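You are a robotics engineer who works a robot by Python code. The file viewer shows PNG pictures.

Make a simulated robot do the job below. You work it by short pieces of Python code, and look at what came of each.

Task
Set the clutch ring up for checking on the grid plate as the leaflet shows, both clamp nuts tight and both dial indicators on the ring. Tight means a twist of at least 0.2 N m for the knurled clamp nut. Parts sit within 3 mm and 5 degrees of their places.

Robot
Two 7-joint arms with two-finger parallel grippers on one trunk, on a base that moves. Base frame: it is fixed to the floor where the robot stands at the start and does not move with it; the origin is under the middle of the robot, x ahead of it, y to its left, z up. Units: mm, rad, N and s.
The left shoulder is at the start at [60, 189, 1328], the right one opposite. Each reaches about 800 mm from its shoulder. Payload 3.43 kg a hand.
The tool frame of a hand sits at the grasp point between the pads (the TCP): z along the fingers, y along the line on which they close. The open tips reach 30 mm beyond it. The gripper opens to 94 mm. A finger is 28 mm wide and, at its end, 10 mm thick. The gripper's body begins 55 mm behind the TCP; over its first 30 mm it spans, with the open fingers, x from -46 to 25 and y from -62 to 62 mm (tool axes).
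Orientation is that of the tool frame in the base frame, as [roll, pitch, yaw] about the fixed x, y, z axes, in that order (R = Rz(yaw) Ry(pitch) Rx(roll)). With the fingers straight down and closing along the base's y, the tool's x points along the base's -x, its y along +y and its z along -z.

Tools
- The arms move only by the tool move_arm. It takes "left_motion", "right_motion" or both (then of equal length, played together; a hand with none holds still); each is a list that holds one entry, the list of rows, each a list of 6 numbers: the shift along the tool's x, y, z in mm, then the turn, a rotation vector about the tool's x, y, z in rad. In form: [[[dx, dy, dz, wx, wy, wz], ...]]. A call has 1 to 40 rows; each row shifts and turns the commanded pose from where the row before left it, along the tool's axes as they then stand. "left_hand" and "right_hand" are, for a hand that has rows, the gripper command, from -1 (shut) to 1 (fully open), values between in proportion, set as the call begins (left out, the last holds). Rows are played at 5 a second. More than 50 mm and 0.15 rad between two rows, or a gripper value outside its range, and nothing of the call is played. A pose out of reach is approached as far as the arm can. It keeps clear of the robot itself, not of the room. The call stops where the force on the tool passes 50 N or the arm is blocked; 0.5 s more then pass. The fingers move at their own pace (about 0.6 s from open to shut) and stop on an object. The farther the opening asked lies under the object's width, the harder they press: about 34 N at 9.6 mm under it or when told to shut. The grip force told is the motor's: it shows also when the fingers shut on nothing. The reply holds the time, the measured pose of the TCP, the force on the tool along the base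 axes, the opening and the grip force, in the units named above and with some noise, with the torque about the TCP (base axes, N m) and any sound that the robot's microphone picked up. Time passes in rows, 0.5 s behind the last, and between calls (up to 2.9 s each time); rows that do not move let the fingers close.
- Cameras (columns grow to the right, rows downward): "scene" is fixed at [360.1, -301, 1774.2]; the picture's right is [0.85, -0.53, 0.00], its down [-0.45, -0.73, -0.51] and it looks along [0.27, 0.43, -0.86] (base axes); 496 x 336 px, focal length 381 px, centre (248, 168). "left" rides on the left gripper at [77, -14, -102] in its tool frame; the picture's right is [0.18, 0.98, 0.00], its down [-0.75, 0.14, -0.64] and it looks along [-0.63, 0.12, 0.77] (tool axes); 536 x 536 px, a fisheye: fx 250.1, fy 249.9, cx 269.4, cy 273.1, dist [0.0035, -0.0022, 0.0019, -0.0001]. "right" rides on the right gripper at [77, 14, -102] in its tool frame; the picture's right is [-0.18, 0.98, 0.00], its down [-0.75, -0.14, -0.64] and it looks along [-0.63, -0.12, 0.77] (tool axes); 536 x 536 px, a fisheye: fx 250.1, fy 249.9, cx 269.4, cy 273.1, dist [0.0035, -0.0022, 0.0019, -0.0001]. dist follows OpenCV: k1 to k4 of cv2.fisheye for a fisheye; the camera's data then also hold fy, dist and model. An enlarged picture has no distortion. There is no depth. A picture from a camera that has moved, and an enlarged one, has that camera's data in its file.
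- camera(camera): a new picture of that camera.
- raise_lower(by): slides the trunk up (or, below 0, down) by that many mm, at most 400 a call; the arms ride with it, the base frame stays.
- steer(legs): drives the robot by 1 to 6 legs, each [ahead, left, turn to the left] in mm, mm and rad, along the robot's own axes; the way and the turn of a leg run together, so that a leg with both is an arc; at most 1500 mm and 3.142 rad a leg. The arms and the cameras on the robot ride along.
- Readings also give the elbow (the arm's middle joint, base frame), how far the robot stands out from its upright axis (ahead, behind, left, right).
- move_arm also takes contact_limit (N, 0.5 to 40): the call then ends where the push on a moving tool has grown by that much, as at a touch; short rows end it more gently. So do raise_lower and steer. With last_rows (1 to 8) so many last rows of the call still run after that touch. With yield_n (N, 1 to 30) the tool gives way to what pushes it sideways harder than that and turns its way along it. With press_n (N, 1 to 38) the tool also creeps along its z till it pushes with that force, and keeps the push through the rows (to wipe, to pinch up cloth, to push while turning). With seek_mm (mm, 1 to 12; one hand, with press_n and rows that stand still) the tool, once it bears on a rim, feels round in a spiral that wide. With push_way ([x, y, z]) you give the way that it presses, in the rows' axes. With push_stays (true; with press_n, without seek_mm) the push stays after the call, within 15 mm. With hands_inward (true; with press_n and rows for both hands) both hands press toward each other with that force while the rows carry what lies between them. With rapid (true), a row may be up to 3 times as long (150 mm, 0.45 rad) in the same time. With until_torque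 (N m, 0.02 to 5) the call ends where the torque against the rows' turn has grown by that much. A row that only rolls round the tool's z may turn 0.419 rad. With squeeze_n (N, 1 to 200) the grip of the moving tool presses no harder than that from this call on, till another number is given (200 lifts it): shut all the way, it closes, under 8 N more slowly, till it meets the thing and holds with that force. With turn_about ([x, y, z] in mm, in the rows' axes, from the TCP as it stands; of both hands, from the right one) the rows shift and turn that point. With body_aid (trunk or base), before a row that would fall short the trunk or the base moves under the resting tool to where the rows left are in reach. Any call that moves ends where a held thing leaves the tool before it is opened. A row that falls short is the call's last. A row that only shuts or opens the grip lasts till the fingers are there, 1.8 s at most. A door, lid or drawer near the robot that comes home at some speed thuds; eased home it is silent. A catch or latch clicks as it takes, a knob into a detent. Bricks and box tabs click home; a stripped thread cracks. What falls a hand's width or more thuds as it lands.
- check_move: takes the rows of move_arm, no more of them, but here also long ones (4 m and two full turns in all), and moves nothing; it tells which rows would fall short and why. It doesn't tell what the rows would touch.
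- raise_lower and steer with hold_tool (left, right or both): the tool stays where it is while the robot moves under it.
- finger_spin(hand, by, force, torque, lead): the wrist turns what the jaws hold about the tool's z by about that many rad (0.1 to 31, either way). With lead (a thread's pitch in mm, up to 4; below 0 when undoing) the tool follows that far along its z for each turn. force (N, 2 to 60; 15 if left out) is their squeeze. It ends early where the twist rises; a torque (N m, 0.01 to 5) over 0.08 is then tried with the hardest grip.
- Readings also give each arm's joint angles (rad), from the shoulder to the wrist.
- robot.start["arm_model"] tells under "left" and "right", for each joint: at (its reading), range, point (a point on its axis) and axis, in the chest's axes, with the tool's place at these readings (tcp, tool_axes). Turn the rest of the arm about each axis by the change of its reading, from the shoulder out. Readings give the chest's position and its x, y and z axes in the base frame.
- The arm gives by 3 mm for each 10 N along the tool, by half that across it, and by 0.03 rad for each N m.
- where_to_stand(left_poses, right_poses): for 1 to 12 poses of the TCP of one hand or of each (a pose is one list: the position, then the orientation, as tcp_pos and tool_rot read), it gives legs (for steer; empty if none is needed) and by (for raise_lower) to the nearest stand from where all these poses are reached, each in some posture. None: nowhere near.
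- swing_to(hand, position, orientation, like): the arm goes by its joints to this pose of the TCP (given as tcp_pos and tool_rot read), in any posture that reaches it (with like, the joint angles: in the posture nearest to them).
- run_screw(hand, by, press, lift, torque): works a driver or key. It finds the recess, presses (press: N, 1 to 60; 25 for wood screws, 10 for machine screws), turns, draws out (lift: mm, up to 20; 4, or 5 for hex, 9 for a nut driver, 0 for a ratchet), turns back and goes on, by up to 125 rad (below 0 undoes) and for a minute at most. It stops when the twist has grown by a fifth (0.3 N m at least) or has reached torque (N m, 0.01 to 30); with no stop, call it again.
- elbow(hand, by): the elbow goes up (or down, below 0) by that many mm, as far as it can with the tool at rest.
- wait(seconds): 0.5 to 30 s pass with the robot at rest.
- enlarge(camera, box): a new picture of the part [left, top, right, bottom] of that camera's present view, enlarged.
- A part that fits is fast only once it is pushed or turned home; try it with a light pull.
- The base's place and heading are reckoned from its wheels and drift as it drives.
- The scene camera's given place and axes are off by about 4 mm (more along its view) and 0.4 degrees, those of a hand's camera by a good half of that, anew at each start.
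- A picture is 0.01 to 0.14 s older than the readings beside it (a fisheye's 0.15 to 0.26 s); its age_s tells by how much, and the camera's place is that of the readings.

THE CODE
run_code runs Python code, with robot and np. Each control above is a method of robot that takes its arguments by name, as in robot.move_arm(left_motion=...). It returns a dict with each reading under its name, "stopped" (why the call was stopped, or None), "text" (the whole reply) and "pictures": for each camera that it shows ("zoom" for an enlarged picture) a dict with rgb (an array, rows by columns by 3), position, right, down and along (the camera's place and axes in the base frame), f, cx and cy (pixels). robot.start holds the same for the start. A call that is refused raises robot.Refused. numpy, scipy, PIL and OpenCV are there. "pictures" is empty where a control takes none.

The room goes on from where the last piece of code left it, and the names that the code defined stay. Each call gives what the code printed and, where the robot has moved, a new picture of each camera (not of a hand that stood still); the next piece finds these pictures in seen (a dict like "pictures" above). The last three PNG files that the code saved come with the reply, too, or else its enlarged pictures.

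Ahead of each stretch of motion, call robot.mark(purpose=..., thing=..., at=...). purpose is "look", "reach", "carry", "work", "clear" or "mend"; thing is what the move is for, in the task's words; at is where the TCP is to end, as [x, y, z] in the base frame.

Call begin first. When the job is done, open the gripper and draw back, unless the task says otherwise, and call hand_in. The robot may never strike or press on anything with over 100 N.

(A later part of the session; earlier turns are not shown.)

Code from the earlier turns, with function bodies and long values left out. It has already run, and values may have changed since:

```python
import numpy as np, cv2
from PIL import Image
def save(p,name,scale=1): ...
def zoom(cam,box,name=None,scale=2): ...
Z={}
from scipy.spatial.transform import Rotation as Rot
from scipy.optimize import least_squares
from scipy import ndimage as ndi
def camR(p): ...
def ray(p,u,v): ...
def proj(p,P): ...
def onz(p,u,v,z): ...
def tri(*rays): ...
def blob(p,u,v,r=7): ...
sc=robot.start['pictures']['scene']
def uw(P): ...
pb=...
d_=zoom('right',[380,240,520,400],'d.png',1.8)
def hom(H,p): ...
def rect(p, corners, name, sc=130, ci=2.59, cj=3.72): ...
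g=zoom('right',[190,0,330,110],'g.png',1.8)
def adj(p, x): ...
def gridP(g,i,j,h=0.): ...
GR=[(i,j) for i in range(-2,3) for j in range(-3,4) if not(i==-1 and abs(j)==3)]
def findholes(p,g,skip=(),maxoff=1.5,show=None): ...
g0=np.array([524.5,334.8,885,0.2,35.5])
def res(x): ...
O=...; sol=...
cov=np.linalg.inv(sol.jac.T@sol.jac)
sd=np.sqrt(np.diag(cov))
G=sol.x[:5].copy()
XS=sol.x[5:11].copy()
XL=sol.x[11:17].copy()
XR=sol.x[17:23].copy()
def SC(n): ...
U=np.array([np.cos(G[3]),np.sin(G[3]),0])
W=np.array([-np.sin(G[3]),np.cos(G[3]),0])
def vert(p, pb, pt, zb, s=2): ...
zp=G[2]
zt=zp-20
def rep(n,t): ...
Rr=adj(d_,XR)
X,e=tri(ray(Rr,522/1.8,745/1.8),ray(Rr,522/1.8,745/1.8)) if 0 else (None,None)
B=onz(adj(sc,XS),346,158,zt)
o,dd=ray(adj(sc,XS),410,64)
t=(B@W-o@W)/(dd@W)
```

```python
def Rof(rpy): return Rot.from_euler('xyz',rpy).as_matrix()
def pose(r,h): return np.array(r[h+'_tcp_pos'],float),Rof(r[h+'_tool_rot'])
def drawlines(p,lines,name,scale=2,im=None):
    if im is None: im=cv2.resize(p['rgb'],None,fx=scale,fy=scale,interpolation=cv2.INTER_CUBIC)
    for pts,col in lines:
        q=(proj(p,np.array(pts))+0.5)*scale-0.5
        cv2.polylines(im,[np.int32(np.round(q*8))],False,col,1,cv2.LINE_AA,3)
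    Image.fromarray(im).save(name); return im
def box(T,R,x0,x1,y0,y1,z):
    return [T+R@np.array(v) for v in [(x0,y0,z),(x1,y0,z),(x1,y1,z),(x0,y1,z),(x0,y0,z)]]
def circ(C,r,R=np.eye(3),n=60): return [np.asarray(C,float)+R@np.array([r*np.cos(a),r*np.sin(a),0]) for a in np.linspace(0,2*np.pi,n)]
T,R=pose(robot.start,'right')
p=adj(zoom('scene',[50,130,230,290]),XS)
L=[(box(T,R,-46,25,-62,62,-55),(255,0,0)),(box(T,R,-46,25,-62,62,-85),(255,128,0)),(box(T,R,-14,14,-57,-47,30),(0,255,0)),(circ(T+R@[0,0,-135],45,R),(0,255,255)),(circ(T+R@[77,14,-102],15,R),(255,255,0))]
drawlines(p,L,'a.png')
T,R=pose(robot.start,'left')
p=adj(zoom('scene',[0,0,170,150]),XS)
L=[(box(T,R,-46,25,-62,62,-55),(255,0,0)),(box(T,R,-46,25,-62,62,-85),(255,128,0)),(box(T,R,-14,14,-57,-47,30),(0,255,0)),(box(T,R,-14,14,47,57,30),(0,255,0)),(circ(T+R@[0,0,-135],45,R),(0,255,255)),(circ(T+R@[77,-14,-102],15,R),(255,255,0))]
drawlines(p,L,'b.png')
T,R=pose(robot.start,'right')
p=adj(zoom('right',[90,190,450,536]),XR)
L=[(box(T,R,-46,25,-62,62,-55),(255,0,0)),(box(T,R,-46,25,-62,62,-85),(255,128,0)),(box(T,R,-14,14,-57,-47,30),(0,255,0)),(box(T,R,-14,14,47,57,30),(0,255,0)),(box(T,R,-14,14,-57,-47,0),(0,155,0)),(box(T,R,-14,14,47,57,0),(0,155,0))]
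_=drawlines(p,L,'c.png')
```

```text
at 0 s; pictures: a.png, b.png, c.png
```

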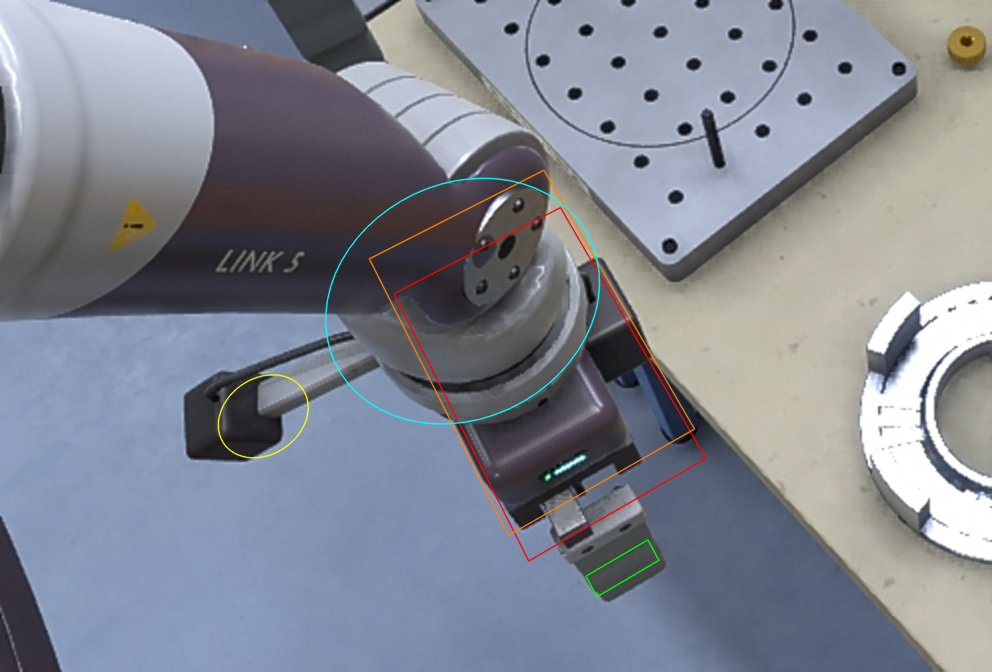

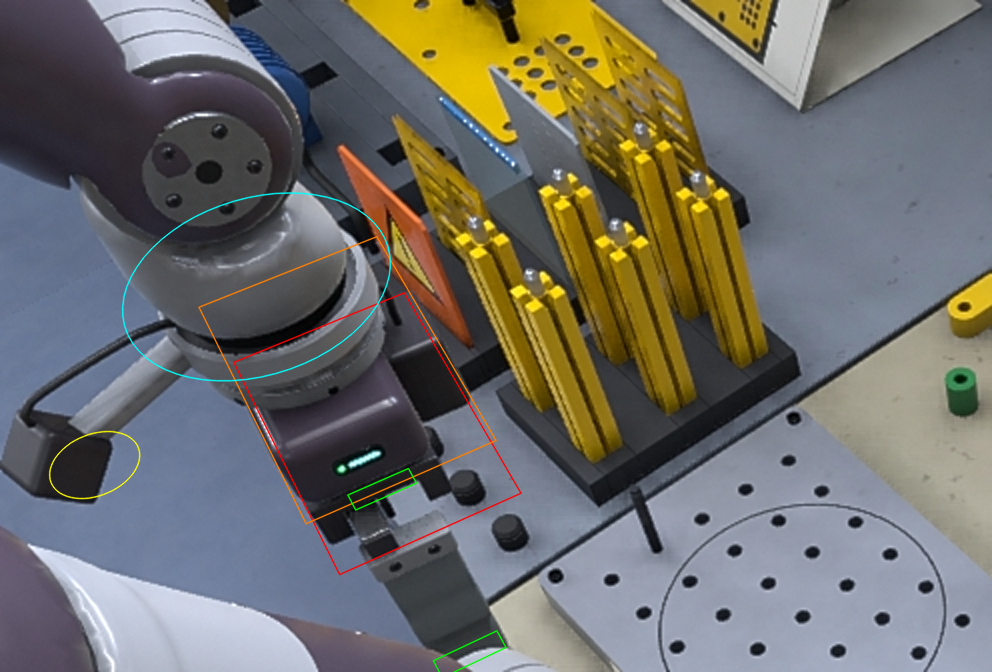

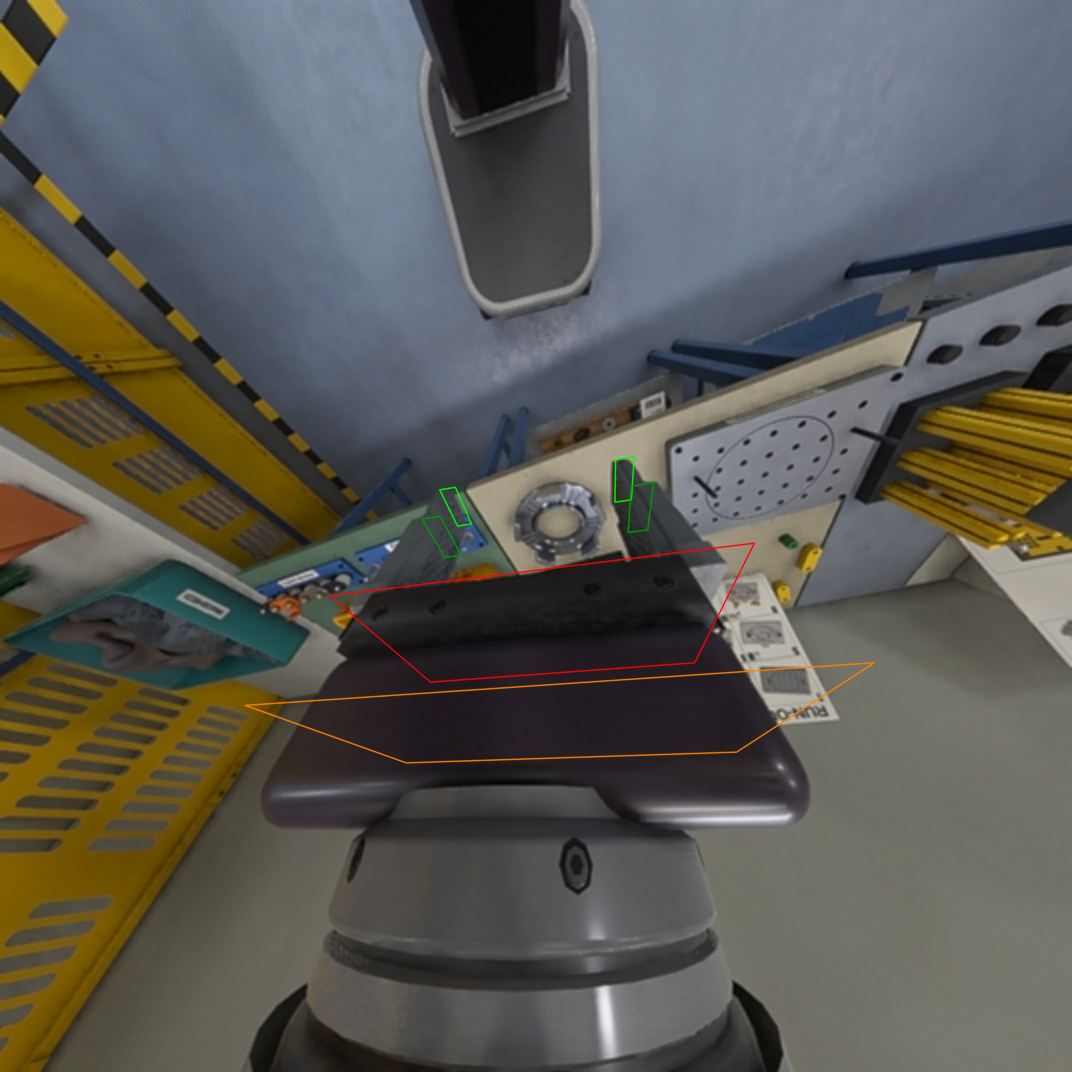

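```python
Lp=adj(Z['Lplate'],XL); Ru=adj(Z['under'],XR)
for z in (100,150,200,250,300):
    a1=uw(onz(Lp,300/1.8,61/1.8,z)); a2=uw(onz(Lp,480/1.8,60/1.8,z)); b1=uw(onz(Ru,235/1.8,539/1.8,z)); b2=uw(onz(Ru,805/1.8,304/1.8,z))
    print(z,a1,a2,b1,b2)
for n,px in dict(legRfoot=(215,446),legLfoot=(722,235)).items(): print(n,uw(onz(Ru,px[0]/1.8,px[1]/1.8,0)))
# base screws: scene vs right
X,er=tri(ray(adj(e,XS),616/2,572/2),ray(adj(g,XR),731/1.8,442/1.8)); print('base screw',X,er)
for px in [(650,530),(600,524),(560,528),(690,575),(450,600)]: print(px,onz(adj(e,XS),px[0]/2,px[1]/2,X[2]))
pb=adj(zoom('scene',[0,0,170,150]),XS)
for b_,t_ in [((597,445),(531,277)),((668,398),(619,228)),((741,352),(700,180)),((545,398),(478,225))]:
    t=vert(pb,b_,t_,zt+25); rep('profile',t)
print('their rack',uw(onz(pb,598/2,505/2,zt)),uw(onz(pb,800/2,375/2,zt)))
```

```text
100 [577.77 187.25 100.  ] [577.55 346.26 100.  ] [ 585.52 -219.86  100.  ] [583.59 373.91 100.  ]
150 [566.58 185.98 150.  ] [566.36 338.45 150.  ] [ 571.76 -212.94  150.  ] [569.91 355.28 150.  ]
200 [555.38 184.71 200.  ] [555.17 330.63 200.  ] [ 557.99 -206.01  200.  ] [556.23 336.64 200.  ]
250 [544.18 183.45 250.  ] [543.98 322.82 250.  ] [ 544.22 -199.09  250.  ] [542.54 318.   250.  ]
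300 [532.98 182.18 300.  ] [532.8  315.01 300.  ] [ 530.46 -192.16  300.  ] [528.86 299.37 300.  ]
legRfoot [ 511.07 -216.13    0.  ]
legLfoot [518.59 336.08   0.  ]
Traceback (most recent call last):
  File "code18", line 8, in <module>
    X,er=tri(ray(adj(e,XS),616/2,572/2),ray(adj(g,XR),731/1.8,442/1.8)); print('base screw',X,er)
                 ~~~^^^^^^
  File "code14", line 4, in adj
    q=dict(p); R=camR(p); q['position']=np.array(p['position'])+R@x[:3]
TypeError: 'NoneType' object is not iterable
at 0 s; pictures: none, as the robot has not moved
```

```python
pe=adj(zoom('scene',[0,180,240,336]),XS); pg=adj(zoom('right',[190,0,330,110]),XR)
X,er=tri(ray(pe,616/2,572/2),ray(pg,731/1.8,442/1.8)); print('base screw',X,er)
for px in [(650,530),(600,524),(560,528),(690,575),(450,600)]: print(px,onz(pe,px[0]/2,px[1]/2,X[2]))
print('wheel',tri(ray(pe,660/2,532/2),ray(pg,722/1.8,475/1.8)))
pb=adj(zoom('scene',[0,0,170,150]),XS)
for b_,t_ in [((597,445),(531,277)),((668,398),(619,228)),((741,352),(700,180)),((545,398),(478,225))]:
    t=vert(pb,b_,t_,zt+25); rep('profile',t)
print('their rack',uw(onz(pb,598/2,505/2,zt)),uw(onz(pb,800/2,375/2,zt)))
Image.fromarray(np.zeros((8,8,3),np.uint8)).save('blank.png')
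```

```text
base screw [246.1  -54.1  871.66] [np.float64(9.689205072750267), np.float64(9.68920507275026)]
(650, 530) [281.   -43.6  871.66]
(600, 524) [259.04 -25.89 871.66]
(560, 528) [239.49 -16.   871.66]
(690, 575) [289.19 -76.64 871.66]
(450, 600) [173.98 -18.73 871.66]
wheel (array([271.85, -59.89, 910.73]), [np.float64(16.81534954054142), np.float64(16.815349540541458)])
profile [477.21 536.29 874.65] uw [569.41 437.17 874.65] h 153.7 e 0.3
profile [536.13 548.89 874.65] uw [629.64 438.49 874.65] h 152.1 e 2.2
profile [597.99 560.33 874.65] uw [692.55 438.11 874.65] h 152.5 e 1.7
profile [463.89 595.06 874.65] uw [567.35 497.39 874.65] h 154.6 e 1.8
their rack [546.77 414.6  849.65] [720.91 413.32 849.65]
at 0 s; pictures: blank.png
```

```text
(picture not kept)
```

```python
ub,wb,th=245,50,G[3]+np.radians(34)
tgt=(ub*U+wb*W)[:2]
M=np.array([[np.sin(th),-(1-np.cos(th))],[1-np.cos(th),np.sin(th)]])/th
leg=np.linalg.solve(M,tgt); print(tgt,th,leg)
Rz=lambda a: Rot.from_euler('z',a).as_matrix()
endT=np.r_[tgt,0]+Rz(th)@np.array([349,-23,1158-45])
robot.mark(purpose='reach',thing='blue rest pad',at=[float(v) for v in endT])
r=robot.steer(legs=[[float(leg[0]),float(leg[1]),float(th)]]); print(r['text'])
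if not r['stopped']:
    r=robot.raise_lower(by=-45); print(r['text'])
```

```text
[231.26  95.1 ] 0.7822584040099403 [256.54  -0.25]
clock: 6.6
left_tcp_pos: [342.1, 483.7, 1213.5]
left_tool_rot: [-3.14, -0.001, -2.427]
left_ft_force: [0.6, -0.9, 0.1]
left_torque: [0.0, 0.0, 0.02]
left_grip_width: 94.2
left_grip_force: 0.0
left_joint angles: [0.126, 0.15, 0.183, 2.215, 0.0, 0.595, -0.127]
left_elbow: [219.8, 346.2, 1623.5]
right_tcp_pos: [506.7, 297.1, 1156.7]
right_tool_rot: [-3.139, -0.002, -2.428]
right_ft_force: [0.5, -0.7, 0.8]
right_torque: [0.02, -0.01, 0.0]
right_grip_width: 93.8
right_grip_force: 0.0
right_joint angles: [-0.52, 0.305, 0.351, 1.983, 0.0, 0.503, 0.52]
right_elbow: [452.9, 147.5, 1583.1]
trunk travel left (down, up): [-900.0, 90.0]
robot x, y, heading: [223.9, 87.5, 0.714]
stands out: [404.0, 236.0, 288.0, 278.0]
chest position: [228.2, 86.5, 1327.6]
chest axes: [[0.7552, 0.6555, -0.0011], [-0.6555, 0.7552, -0.0006], [0.0005, 0.0012, 1.0]]
stops so far: 1
stopped in leg 1: the robot was blocked (the scanner: something stands in the base's way); the commanded pose is now the measured one
at 7 s; pictures: scene, right, left
```

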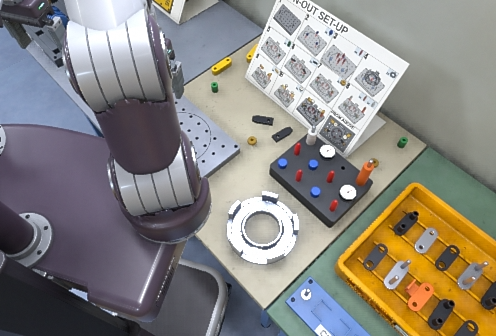

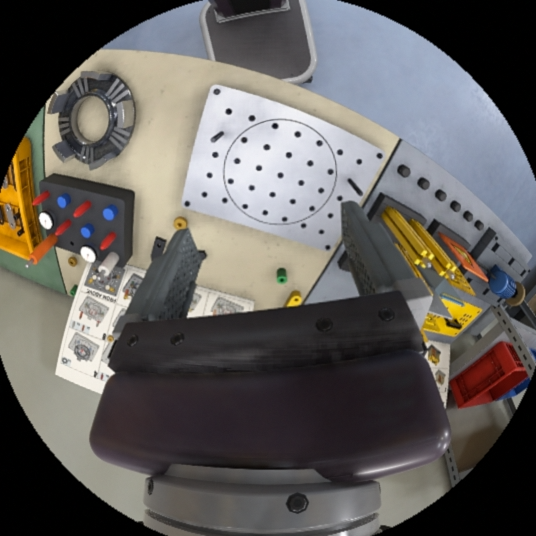

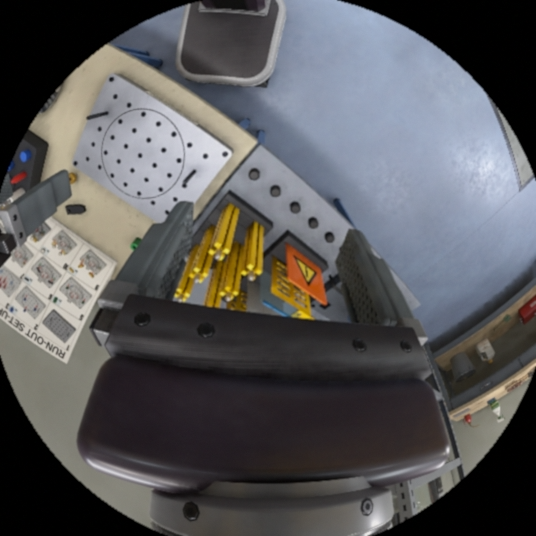

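```python
last=r
for h in ('left','right'):
    T,R=pose(r,h); p=seen[h]; m=np.array([77,-14 if h=='left' else 14,-102.])
    print(h,'cam in tool',R.T@(p['position']-T), (R.T@camR(p)).round(3).tolist())
    T,R=pose(robot.start,h); p=robot.start['pictures'][h]
    print(h,'cam in tool',R.T@(p['position']-T), (R.T@camR(p)).round(3).tolist())
Z['R1plate']=zoom('right',[195,90,375,250],'a.png',1.8)
Z['L1plate']=zoom('left',[75,80,225,215],'b.png',1.8)
Z['R1rack']=zoom('right',[25,170,140,290],'c.png',1.8)
```

```text
left cam in tool [  77.22  -15.34 -102.3 ] [[0.183, -0.754, -0.631], [0.983, 0.141, 0.117], [0.001, -0.642, 0.767]]
left cam in tool [  77.3   -14.21 -103.42] [[0.185, -0.752, -0.633], [0.983, 0.14, 0.121], [-0.003, -0.644, 0.765]]
right cam in tool [  78.12   13.48 -103.48] [[-0.183, -0.753, -0.632], [0.983, -0.142, -0.116], [-0.003, -0.642, 0.767]]
right cam in tool [  76.81   13.82 -102.2 ] [[-0.183, -0.754, -0.63], [0.983, -0.139, -0.12], [0.003, -0.642, 0.767]]
at 7 s; pictures: a.png, b.png, c.png
```

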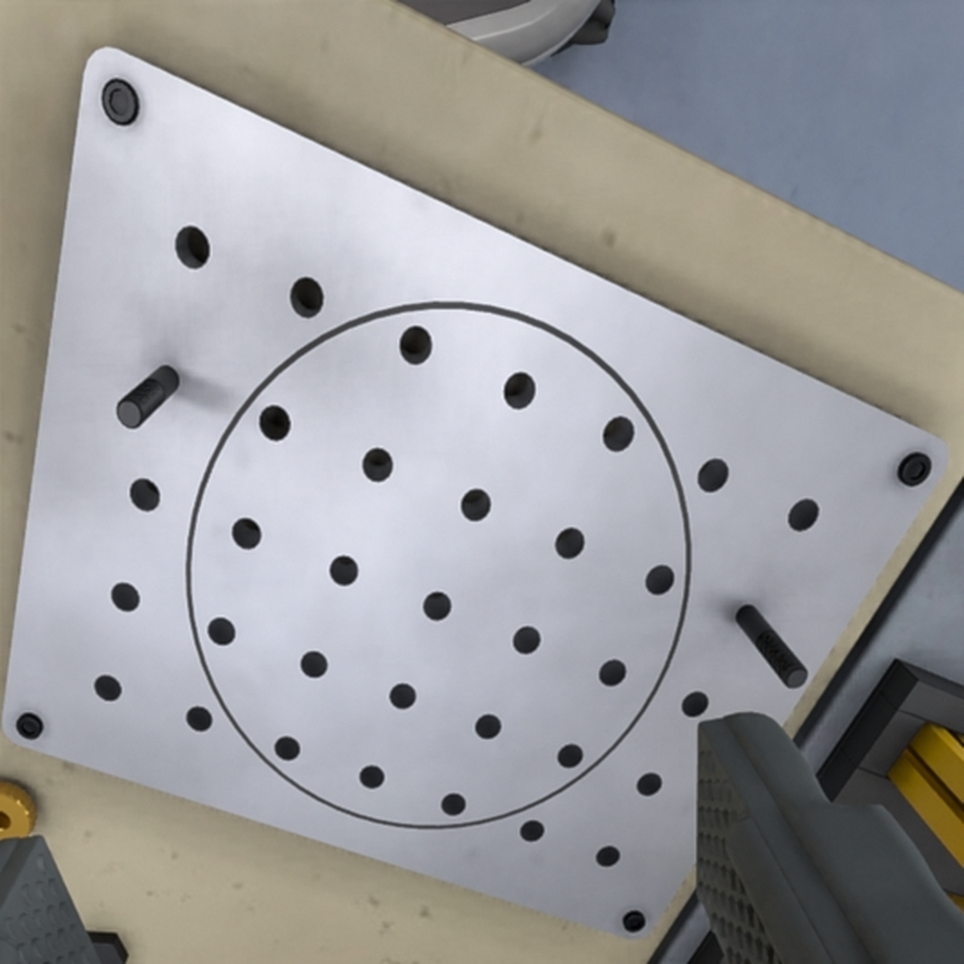

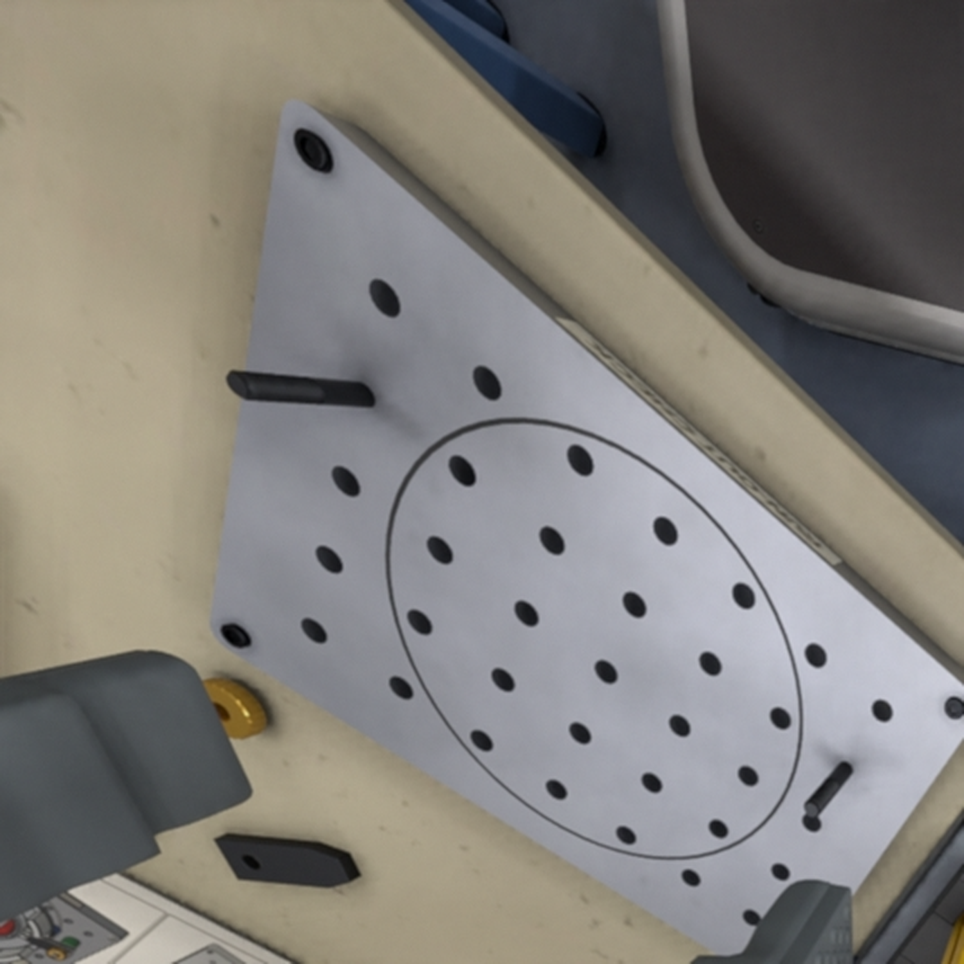

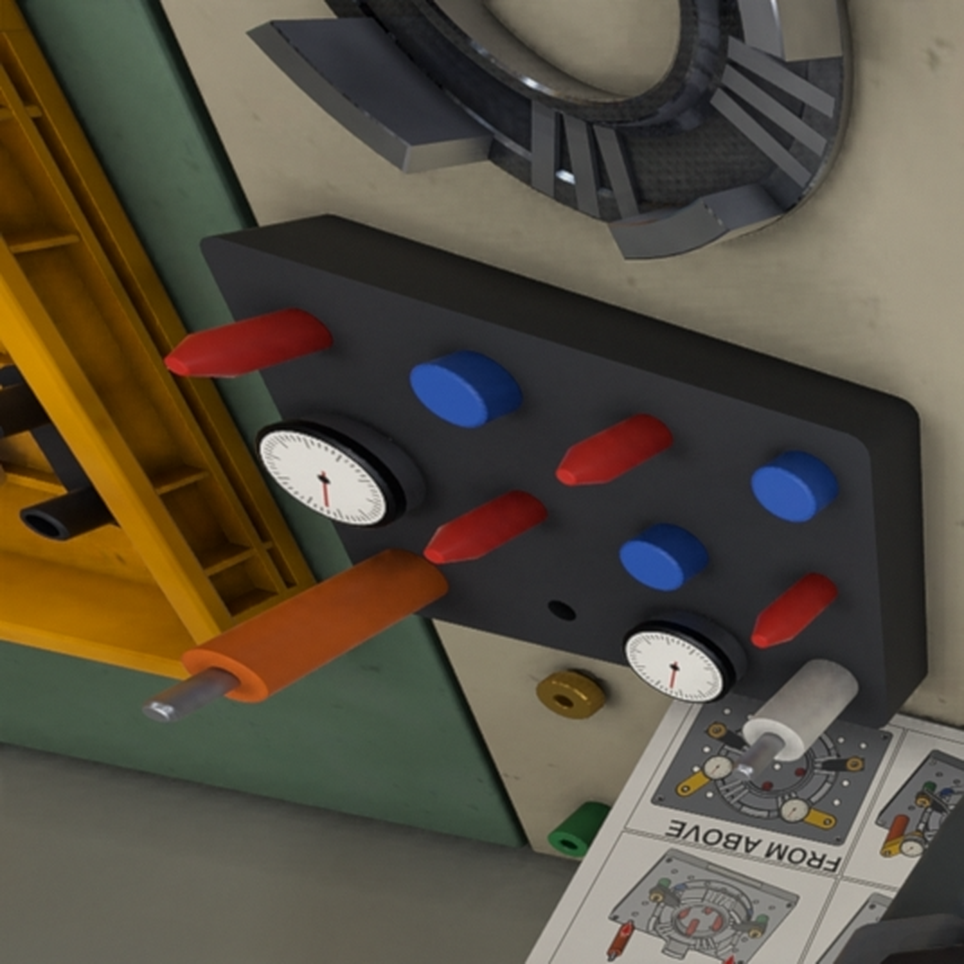

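```python
VIEWS=[]   # (picture, cam, epoch, {grid index: px}, {name: px})
PTS={}     # free points: name -> start value (room frame = base frame of epoch 1)
EP={0:np.zeros(3),1:np.zeros(3)}; REF=1
CAM=dict(scene=XS.copy(),left=XL.copy(),right=XR.copy())
PIV=np.array([400,150,0.])
def epo(p,e):
    q=dict(p); R=Rz(e[2]); q['position']=R@(np.array(p['position'])-PIV)+PIV+np.r_[e[:2],0]
    for k in ('right','down','along'): q[k]=R@np.array(p[k])
    return q
def cal(p,cam,ep=None):
    ep=CUR if ep is None else ep
    return epo(adj(p,CAM[cam]),EP[0 if cam=='scene' else ep])
CUR=1
def addview(p,cam,ep=None,skip=(),pts=None,maxoff=0.8,grid=True):
    ep=CUR if ep is None else ep
    o={}
    if grid:
        o={k:v+0.5 for k,v in findholes(cal(p,cam,ep),G,skip=skip,maxoff=maxoff).items()}
        if len(o)>=6:
            K=np.array(list(o),float);V=np.array(list(o.values()))
            H,m=cv2.findHomography(K,V,cv2.RANSAC,1.2)
            o={k:v for (k,v),mm in zip(o.items(),m.ravel()) if mm}
    VIEWS.append((p,cam,0 if cam=='scene' else ep,o,pts or {})); return len(o)
EXTRA=[]
def fit(verbose=True):
    global G,U,W
    eps=[e for e in EP if e!=REF]; names=list(PTS)
    x0=np.r_[G,CAM['scene'],CAM['left'],CAM['right'],np.concatenate([EP[e] for e in eps]),np.concatenate([PTS[n] for n in names]) if names else [],np.zeros(6*len(VIEWS))]
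    n0=23+3*len(eps); n1=n0+3*len(names)
    def un(x):
        cam=dict(scene=x[5:11],left=x[11:17],right=x[17:23]); ep={REF:np.zeros(3)}
        for i,e in enumerate(eps): ep[e]=x[23+3*i:26+3*i]
        return x[:5],cam,ep,{n:x[n0+3*i:n0+3*i+3] for i,n in enumerate(names)}
    def res(x):
        g,cam,ep,pts=un(x); r=[]
        for iv,(p,c,e,o,f) in enumerate(VIEWS):
            dv=x[n1+6*iv:n1+6*iv+6]
            q=epo(adj(p,cam[c]+dv),ep[e]); r.append(dv[:3]/0.08); r.append(dv[3:]/(0.0003 if c!='scene' else 0.00005))
            if o:
                K=np.array(list(o)); r.append(((proj(q,gridP(g,K[:,0],K[:,1]))-np.array(list(o.values())))/0.25).ravel())
            for n,v in f.items(): r.append((proj(q,pts[n])-np.array(v))/0.7)
        r+= [cam['scene'][:3]/4,cam['scene'][3:]/0.005]
        for c in ('left','right'): r+=[cam[c][:3]/1.5,cam[c][3:]/0.003]
        for e in eps: r.append(ep[e]/np.array([6,6,0.015]))
        for fn in EXTRA: r.append(np.atleast_1d(fn(g,cam,ep,pts)))
        return np.concatenate(r)
    s=least_squares(res,x0,loss='soft_l1',x_scale='jac',f_scale=1.5)
    g,cam,ep,pts=un(s.x); G=g.copy(); CAM.update({k:v.copy() for k,v in cam.items()}); EP.update({k:v.copy() for k,v in ep.items()}); PTS.update({k:v.copy() for k,v in pts.items()})
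    U=np.array([np.cos(G[3]),np.sin(G[3]),0]);W=np.array([-np.sin(G[3]),np.cos(G[3]),0])
    if verbose:
        sd=np.sqrt(np.diag(np.linalg.inv(s.jac.T@s.jac))); np.set_printoptions(precision=4)
        print('G',G,'+-',sd[:5])
        for i,c in enumerate(('scene','left','right')): print(c,CAM[c],'+-',sd[5+6*i:11+6*i])
        print({e:EP[e] for e in eps},'rms',np.sqrt(np.mean(s.fun**2))); np.set_printoptions(precision=2)
    return s
print(addview(Z['Splate'],'scene',0),addview(Z['Lplate'],'left',0),addview(Z['Rplate'],'right',0))
print(addview(Z['R1plate'],'right',1,maxoff=2.0),addview(Z['L1plate'],'left',1,maxoff=2.0,skip=[(0,3),(2,3)]))
_=fit()
```

```text
32 29 33
33 31
G [535.6881 333.7607 870.8693   0.1809  36.3616] +- [1.5565 1.1966 2.8938 0.0021 0.2053]
scene [ 5.7308 -0.1136  0.3346 -0.0056 -0.0003  0.0091] +- [2.4891 1.669  3.1481 0.0011 0.0015 0.0019]
left [-0.0666 -1.3616  0.8943 -0.0008  0.0002  0.0003] +- [1.2548 1.27   1.2609 0.0008 0.0017 0.0016]
right [ 0.5041  0.9708 -1.5672  0.0003 -0.     -0.0011] +- [1.1758 1.2464 1.3315 0.0008 0.0015 0.0016]
{0: array([ 3.177 , -2.3087, -0.0079])} rms 0.522756856365681
at 7 s; pictures: none, as the robot has not moved
```

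```python
sp=dict(B1=(287,294),B2=(459,300),B3=(471,454),R1=(375,191),R2=(385,341),R3=(565,348),R4=(583,511),Wp=(463,92),Op=(783,285),DA=(539,229),DB=(654,460),hole=(625,324))
rp=dict(B1=(782,489),B2=(650,562),B3=(450,392),R1=(760,640),R2=(567,477),R3=(434,555),R4=(175,365),Wp=(742,772),Op=(159,711),DA=(674,667),DB=(323,480),hole=(561,609))
for n in sp:
    X,er=tri(ray(cal(Z['rack'],'scene'),sp[n][0]/2,sp[n][1]/2),ray(cal(Z['R1rack'],'right'),rp[n][0]/1.8,rp[n][1]/1.8)); PTS[n]=X
    print(n,X,uw(X),np.round(er[0],2))
addview(Z['rack'],'scene',grid=False,pts={n:(np.array(v)+0.5)/2 for n,v in sp.items()})
addview(Z['R1rack'],'right',grid=False,pts={n:(np.array(v)+0.5)/1.8 for n,v in rp.items()})
_=fit()
for n in sp: print(n,PTS[n],uw(PTS[n]))
print('plate',uw(G[:3]))
```

```text
B1 [721.98  87.19 905.85] [725.89 -44.11 905.85] 0.92
B2 [788.41  40.13 905.94] [ 782.76 -102.36  905.94] 0.87
B3 [743.44 -27.13 905.04] [ 726.43 -160.43  905.04] 0.64
R1 [778.57  98.2  934.75] [783.54 -43.47 934.75] 0.26
R2 [734.03  30.37 934.29] [ 727.52 -102.18  934.29] 0.04
R3 [799.72 -17.02 934.51] [ 783.61 -160.61  934.51] 0.22
R4 [754.47 -84.7  934.97] [ 726.92 -219.04  934.97] 0.18
Wp [834.08 108.3  960.25] [839.95 -43.51 960.25] 0.47
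Op [866.06 -64.23 994.14] [ 840.38 -218.98  994.14] 0.63
DA [845.18  50.62 907.11] [ 840.5  -102.25  907.11] 0.44
DB [810.96 -74.86 906.85] [ 784.27 -219.53  906.85] 0.0
hole [855.42  -6.9  888.75] [ 840.22 -160.67  888.75] 0.77
G [535.7632 333.6772 870.7454   0.1807  36.3737] +- [1.5696 1.2006 2.9085 0.0021 0.2062]
scene [ 6.14    0.1797  0.4439 -0.0053 -0.0007  0.0093] +- [2.493  1.626  3.1593 0.0011 0.0015 0.0019]
left [-0.0475 -1.3741  0.8864 -0.0008  0.0001  0.0004] +- [1.2557 1.2784 1.2651 0.0008 0.0017 0.0016]
right [ 0.5221  1.0117 -1.5977  0.0003 -0.0002 -0.0012] +- [1.1795 1.2543 1.3382 0.0008 0.0015 0.0016]
{0: array([ 3.1287, -2.4709, -0.0081])} rms 0.4993055142684554
B1 [722.28  86.84 905.17] [726.13 -44.37 905.17]
B2 [788.75  39.76 905.41] [ 783.05 -102.63  905.41]
B3 [743.67 -27.56 904.6 ] [ 726.61 -160.76  904.6 ]
R1 [779.04  97.98 934.23] [783.96 -43.62 934.23]
R2 [734.47  30.09 933.86] [ 727.92 -102.39  933.86]
R3 [800.09 -17.37 934.14] [ 783.94 -160.87  934.14]
R4 [754.76 -85.11 934.66] [ 727.18 -219.36  934.66]
Wp [834.54 108.09 959.78] [840.38 -43.64 959.78]
Op [866.33 -64.66 993.87] [ 840.6  -219.29  993.87]
DA [845.63  50.34 906.63] [ 840.91 -102.44  906.63]
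DB [811.33 -75.22 906.52] [ 784.61 -219.79  906.52]
hole [855.79  -7.27 888.31] [ 840.55 -160.94  888.31]
plate [587.01 231.96 870.75]
at 7 s; pictures: none, as the robot has not moved
```

```python
from scipy.spatial.transform import Slerp
def mountR(h):
    s=1 if h=='right' else -1
    M=np.array([[-0.183*s,-0.7535,-0.6312],[0.983,-0.1405*s,-0.1185*s],[0,-0.6423,0.7665]]); u,_,vt=np.linalg.svd(M); return u@vt
MT={'right':np.array([77.3,14.2,-102.6]),'left':np.array([77.3,-14.2,-102.6])}
MSAMP={'right':[],'left':[]}
def tcp_from(p,h):
    R=camR(p)@mountR(h).T; u,_,vt=np.linalg.svd(R); R=u@vt
    return np.array(p['position'])-R@MT[h],R
def now(h): return tcp_from(robot.camera(camera=h)['pictures'][h],h)
def down(psi,tilt=0.): return Rz(psi)@Rot.from_euler('y',-tilt).as_matrix()@np.diag([-1.,1,-1])
def gcmd(w): return float(np.clip(2*w/94.-1,-1,1))
def curve(P,blend):
    P=[np.array(p,float) for p in P]; out=[P[0]]; idx=[0]
    for i in range(1,len(P)-1):
        a,b,c=P[i-1],P[i],P[i+1]; la,lc=np.linalg.norm(b-a),np.linalg.norm(c-b)
        bl=blend[i-1] if np.ndim(blend) else blend
        da=min(bl,la*(0.5 if i>1 else 0.98)); dc=min(bl,lc*(0.5 if i<len(P)-2 else 0.98))
        s=b+(a-b)*da/max(la,1e-9); e=b+(c-b)*dc/max(lc,1e-9)
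        for k,t in enumerate(np.linspace(0,1,21)):
            out.append((1-t)**2*s+2*t*(1-t)*b+t*t*e)
            if k==10: idx.append(len(out)-1)
    out.append(P[-1]); idx.append(len(out)-1)
    return np.array(out),idx
def plan(T0,R0,wps,blend=40,v=42,w=0.135,acc=13,v0=5,v1=5):
    P=[T0]+[p for p,_ in wps]; Rs=[R0]
    for _,R in wps: Rs.append(Rs[-1] if R is None else R)
    C,idx=curve(P,blend); s=np.r_[0,np.cumsum(np.linalg.norm(np.diff(C,axis=0),axis=1)+1e-6)]
    sl=Slerp(s[idx],Rot.from_matrix(np.array(Rs)))
    ss=np.linspace(0,s[-1],600); X=np.stack([np.interp(ss,s,C[:,k]) for k in range(3)],1); Q=sl(np.clip(ss,0,s[-1]))
    ds=np.maximum(np.linalg.norm(np.diff(X,axis=0),axis=1),(Q[:-1].inv()*Q[1:]).magnitude()*v/w)+1e-9
    m=np.r_[0,np.cumsum(ds)]; mm=(m[1:]+m[:-1])/2
    vel=np.minimum(v,np.minimum(np.sqrt(v0**2+2*acc*mm),np.sqrt(v1**2+2*acc*(m[-1]-mm))))
    t=np.r_[0,np.cumsum(ds/vel)]; n=max(1,int(np.ceil(t[-1])))
    sk=np.clip(np.interp(np.linspace(0,t[-1],n+1),t,ss),0,s[-1])
    Xk=np.stack([np.interp(sk,s,C[:,k]) for k in range(3)],1); Rk=sl(sk).as_matrix()
    rows=[[float(a) for a in np.r_[Rk[i].T@(Xk[i+1]-Xk[i]),Rot.from_matrix(Rk[i].T@Rk[i+1]).as_rotvec()]] for i in range(n)]
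    return rows,Xk
def show(r,h):
    T,R=now(h); Tr,Rr_=pose(r,h); MSAMP[h].append(np.r_[Rr_.T@(T-Tr),Rot.from_matrix(Rr_.T@R).as_rotvec()])
    psi=np.arctan2(-R[0,1],R[1,1])
    print(f"t={r['clock']} {h} T={T} uw={uw(T)} psi={psi:.4f} z={np.round(R[:,2],4).tolist()} F={r[h+'_ft_force']} M={r[h+'_torque']} w={r[h+'_grip_width']} gf={r[h+'_grip_force']} chest={r['chest position'][2]} stop={r['stopped']}")
    extra=[l for l in r['text'].split('\n') if not any(l.startswith(k) for k in ('clock','left_','right_','trunk travel','robot x','stands out','chest ','stops so'))]
    if extra: print('   ',extra)
    return T,R
def go(h,wps,grip=None,still=0,check=True,pk={},start=None,**kw):
    global last
    T,R=start if start is not None else now(h)
    rows,X=plan(T,R,wps,**pk); rows+=[[0.]*6]*still
    if check:
        c=robot.check_move(**{h+'_motion':[rows]})
        if 'short' in c['text'] and 'no row' not in c['text'].lower() and 'none' not in c['text'].lower():
            print('CHECK:',c['text']); raise RuntimeError('rows fall short')
    a={h+'_motion':[rows]}; 
    if grip is not None: a[h+'_hand']=gcmd(grip)
    last=robot.move_arm(**a,**kw); return show(last,h)
def mark(p,t,at): robot.mark(purpose=p,thing=t,at=[float(round(v,1)) for v in at])
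PSI=G[3]+np.pi/4
hov=np.r_[PTS['B1'][:2],975]
mark('reach','blue rest pad',hov)
last=robot.raise_lower(by=-45); show(last,'right'); show(last,'left')
print(addview(zoom('right',[185,75,385,260]),'right'),addview(zoom('left',[65,65,225,215]),'left',skip=[(0,3)]))
T,R=now('right')
rows,X=plan(T,R,[(hov+[0,0,55],down(PSI)),(hov,None)]); print(X)
print(robot.check_move(right_motion=[rows])['text'])
```

```text
t=7.8 right T=[ 506.02  295.88 1113.55] uw=[ 550.95  200.13 1113.55] psi=0.7139 z=[-0.001, -0.0019, -1.0] F=[-0.4, 0.8, -0.4] M=[-0.03, 0.0, 0.0] w=93.8 gf=0.0 chest=1283.6 stop=None
t=7.8 left T=[ 341.92  482.17 1169.11] uw=[ 423.    412.87 1169.11] psi=0.7164 z=[-0.0015, -0.002, -1.0] F=[-0.8, 0.5, -0.3] M=[-0.02, 0.01, -0.02] w=94.2 gf=0.0 chest=1283.6 stop=None
32 31
[[ 506.02  295.88 1113.55]
 [ 514.    288.17 1110.47]
 [ 530.96  271.77 1103.92]
 [ 556.82  246.78 1093.93]
 [ 585.9   218.67 1082.69]
 [ 614.98  190.56 1071.46]
 [ 644.06  162.45 1060.22]
 [ 673.13  134.35 1048.99]
 [ 702.03  106.42 1036.97]
 [ 719.96   89.09 1010.66]
 [ 722.28   86.84  986.52]
 [ 722.28   86.84  975.  ]]
every row is in reach
at 8 s; pictures: scene, right, left, 053_zoom.png, 054_zoom.png
```

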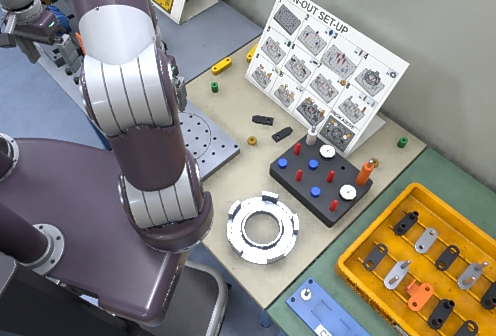

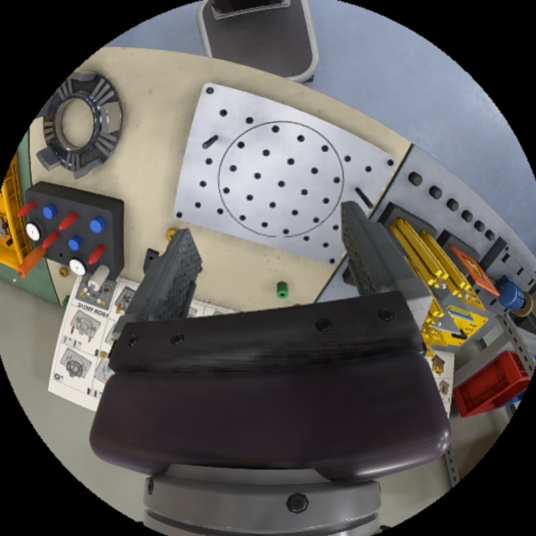

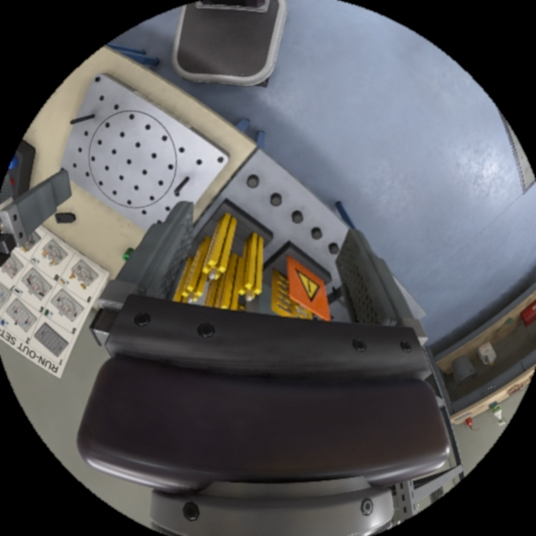

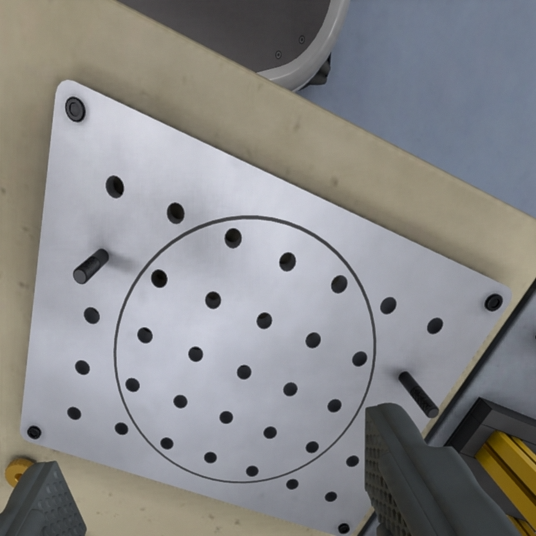

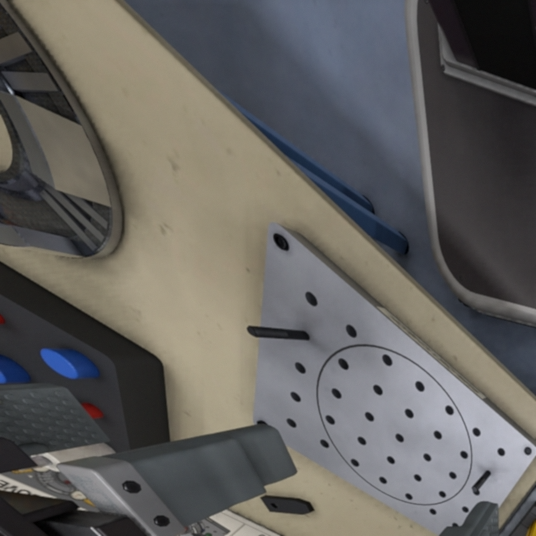

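```python
def go(h,wps,grip=None,still=0,check=True,pk={},start=None,**kw):
    global last
    T,R=start if start is not None else now(h)
    rows,X=plan(T,R,wps,**pk); rows+=[[0.]*6]*still
    if check:
        c=robot.check_move(**{h+'_motion':[rows]})
        if 'every row is in reach' not in c['text']:
            print('CHECK:',c['text']); raise RuntimeError('rows fall short')
    a={h+'_motion':[rows]}
    if grip is not None: a[h+'_hand']=gcmd(grip)
    last=robot.move_arm(**a,**kw); return show(last,h)
Z['tipsR94']=zoom('right',[150,185,385,300]); Z['tipsL94']=zoom('left',[150,185,385,300])
Z['tipR94a']=zoom('right',[150,215,230,295]); Z['tipR94b']=zoom('right',[320,190,400,270])
_=fit()
hov=np.r_[PTS['B1'][:2],975]
T,R=go('right',[(hov+[0,0,55],down(PSI)),(hov,None)],grip=38)
print('err',T-hov,Rot.from_matrix(down(PSI).T@R).as_rotvec()*1000)
Z['h1']=zoom('right',[150,130,370,330],'a.png',1.8)
Z['h1p']=zoom('right',[330,40,530,230],'b.png',1.8)
```

```text
G [534.1605 333.0766 873.3452   0.181   36.1611] +- [1.3969 1.2359 2.1106 0.002  0.1386]
scene [ 4.1134 -0.2741  3.1545 -0.0058 -0.0004  0.0091] +- [2.0781 1.6483 2.4444 0.0011 0.0015 0.0019]
left [-0.7449 -1.4485  0.6824 -0.0004 -0.0001  0.0003] +- [1.2361 1.29   1.2778 0.0008 0.0014 0.0016]
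right [ 0.999   1.0727 -2.0219  0.0005  0.     -0.0011] +- [1.1997 1.2649 1.3262 0.0007 0.0014 0.0016]
{0: array([ 3.3277, -1.6302, -0.0077])} rms 0.650135146207582
t=11.1 right T=[718.69  87.61 977.23] uw=[722.72 -43.21 977.23] psi=0.9641 z=[0.0024, -0.0019, -1.0] F=[-0.8, 0.0, 0.0] M=[-0.02, 0.0, 0.01] w=38.2 gf=0.0 chest=1283.9 stop=None
    ["right joints allow a turn about the tool's z of: [3.665, -2.269]"]
err [-1.41 -0.43  2.23] [3.12 0.2  1.96]
at 11 s; pictures: scene, right, a.png, b.png
```

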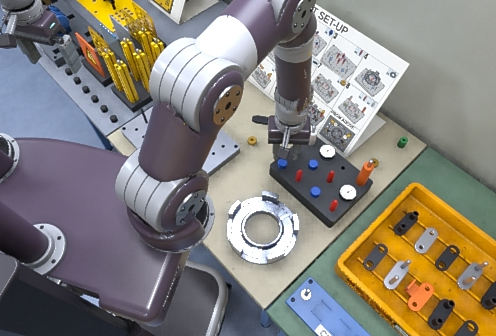

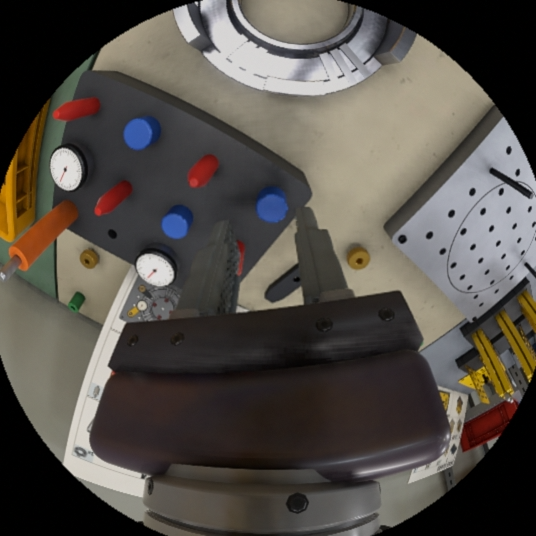

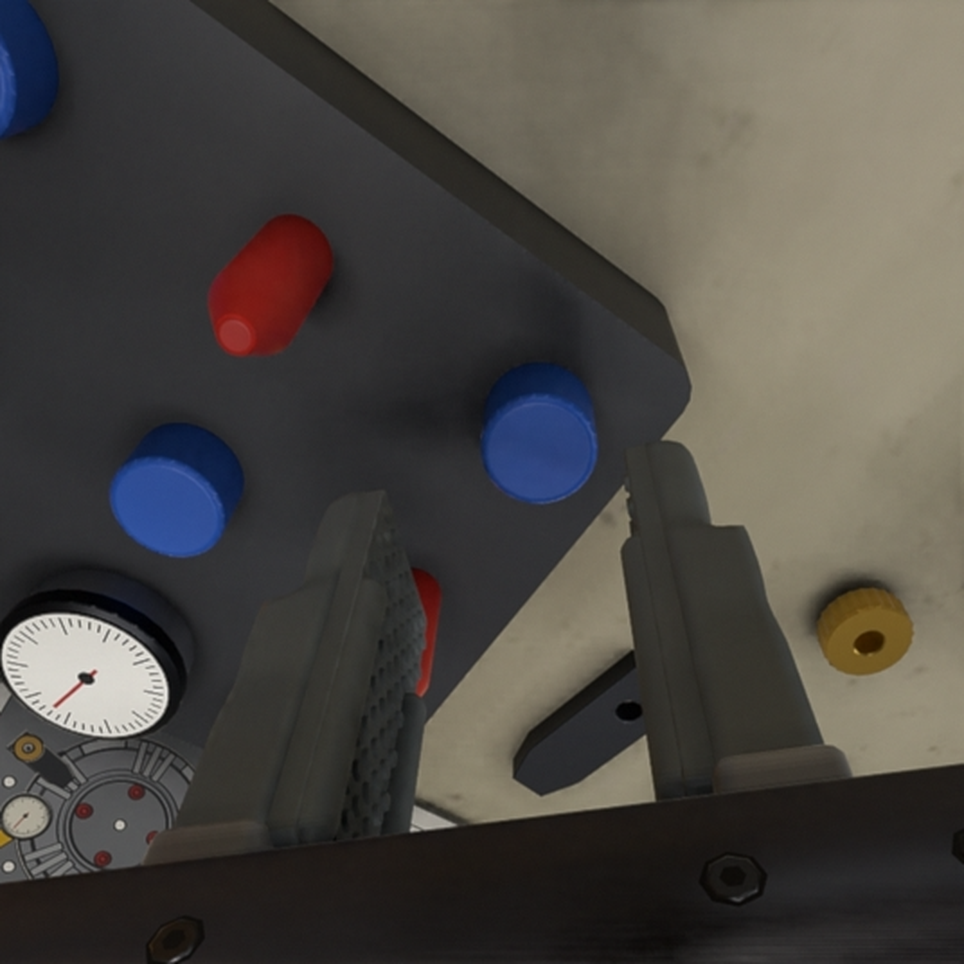

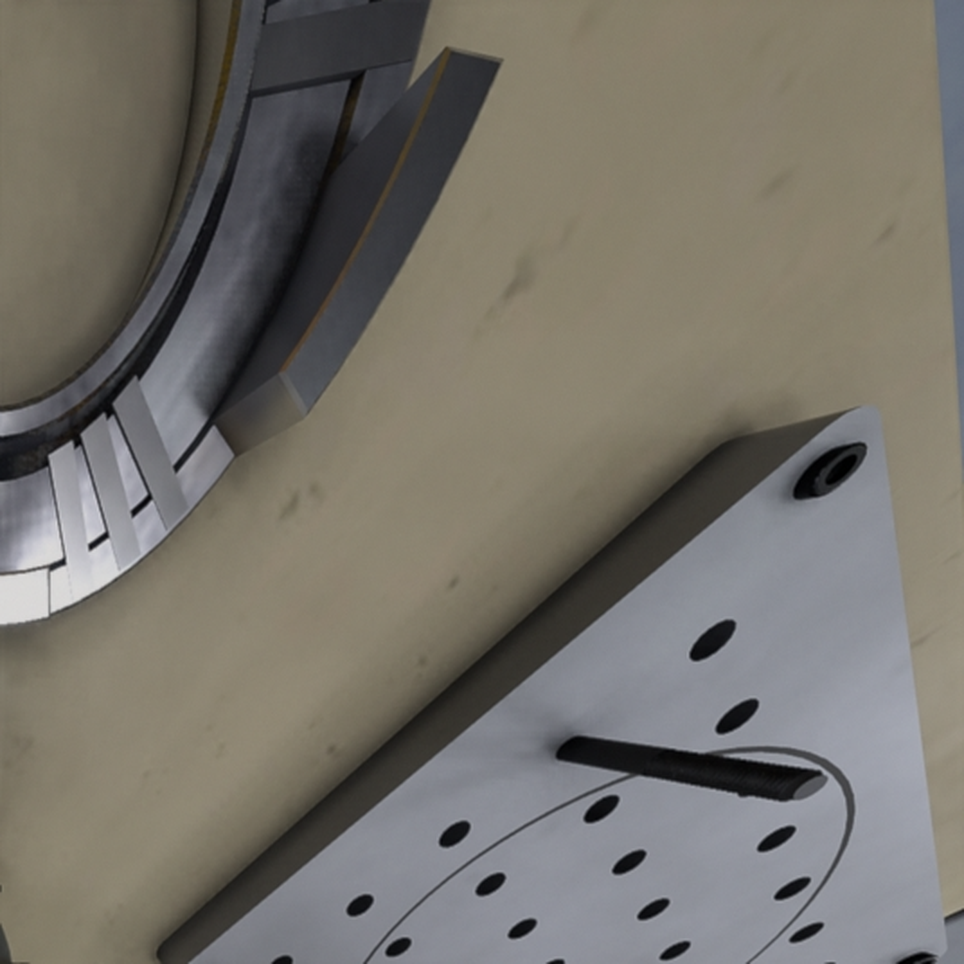

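```python
Z['h1p2']=zoom('right',[400,150,525,310])
print(addview(Z['h1p2'],'right',maxoff=1.2))
addview(Z['h1'],'right',grid=False,pts={n:(np.array(v)+0.5)/1.8 for n,v in dict(B1=(539,449),B2=(168,506),R2=(235,334),DA=(86,678)).items()})
_=fit()
for n in ('B1','B2','R2'): print(n,PTS[n],uw(PTS[n]))
Z['tipR38']=zoom('right',[205,190,325,270])
save(Z['tipR38'],'a.png',1.8); save(Z['tipR94a'],'b.png',1.8); save(Z['tipR94b'],'c.png',1.8)
```

```text
31
G [531.8553 332.248  877.0267   0.1805  35.8601] +- [1.0323 1.0508 1.3668 0.0011 0.0282]
scene [ 0.8417  0.1886  7.2233 -0.0059 -0.0004  0.0095] +- [1.5344 1.5059 1.5352 0.0011 0.0012 0.0011]
left [-1.3911 -2.3493 -0.192  -0.0003 -0.0007  0.0005] +- [1.1868 1.247  1.2703 0.0008 0.0009 0.001 ]
right [ 1.4541  0.2915 -3.3884  0.0003  0.0002 -0.0007] +- [1.1727 1.1693 1.2853 0.0005 0.0007 0.0009]
{0: array([ 4.2589, -0.2881, -0.0079])} rms 0.6575762286079552
B1 [716.47  89.49 911.17] [720.9  -40.58 911.17]
B2 [781.72  42.72 910.87] [776.69 -98.31 910.87]
R2 [727.81  32.84 938.51] [721.88 -98.36 938.51]
at 11 s; pictures: a.png, b.png, c.png
```

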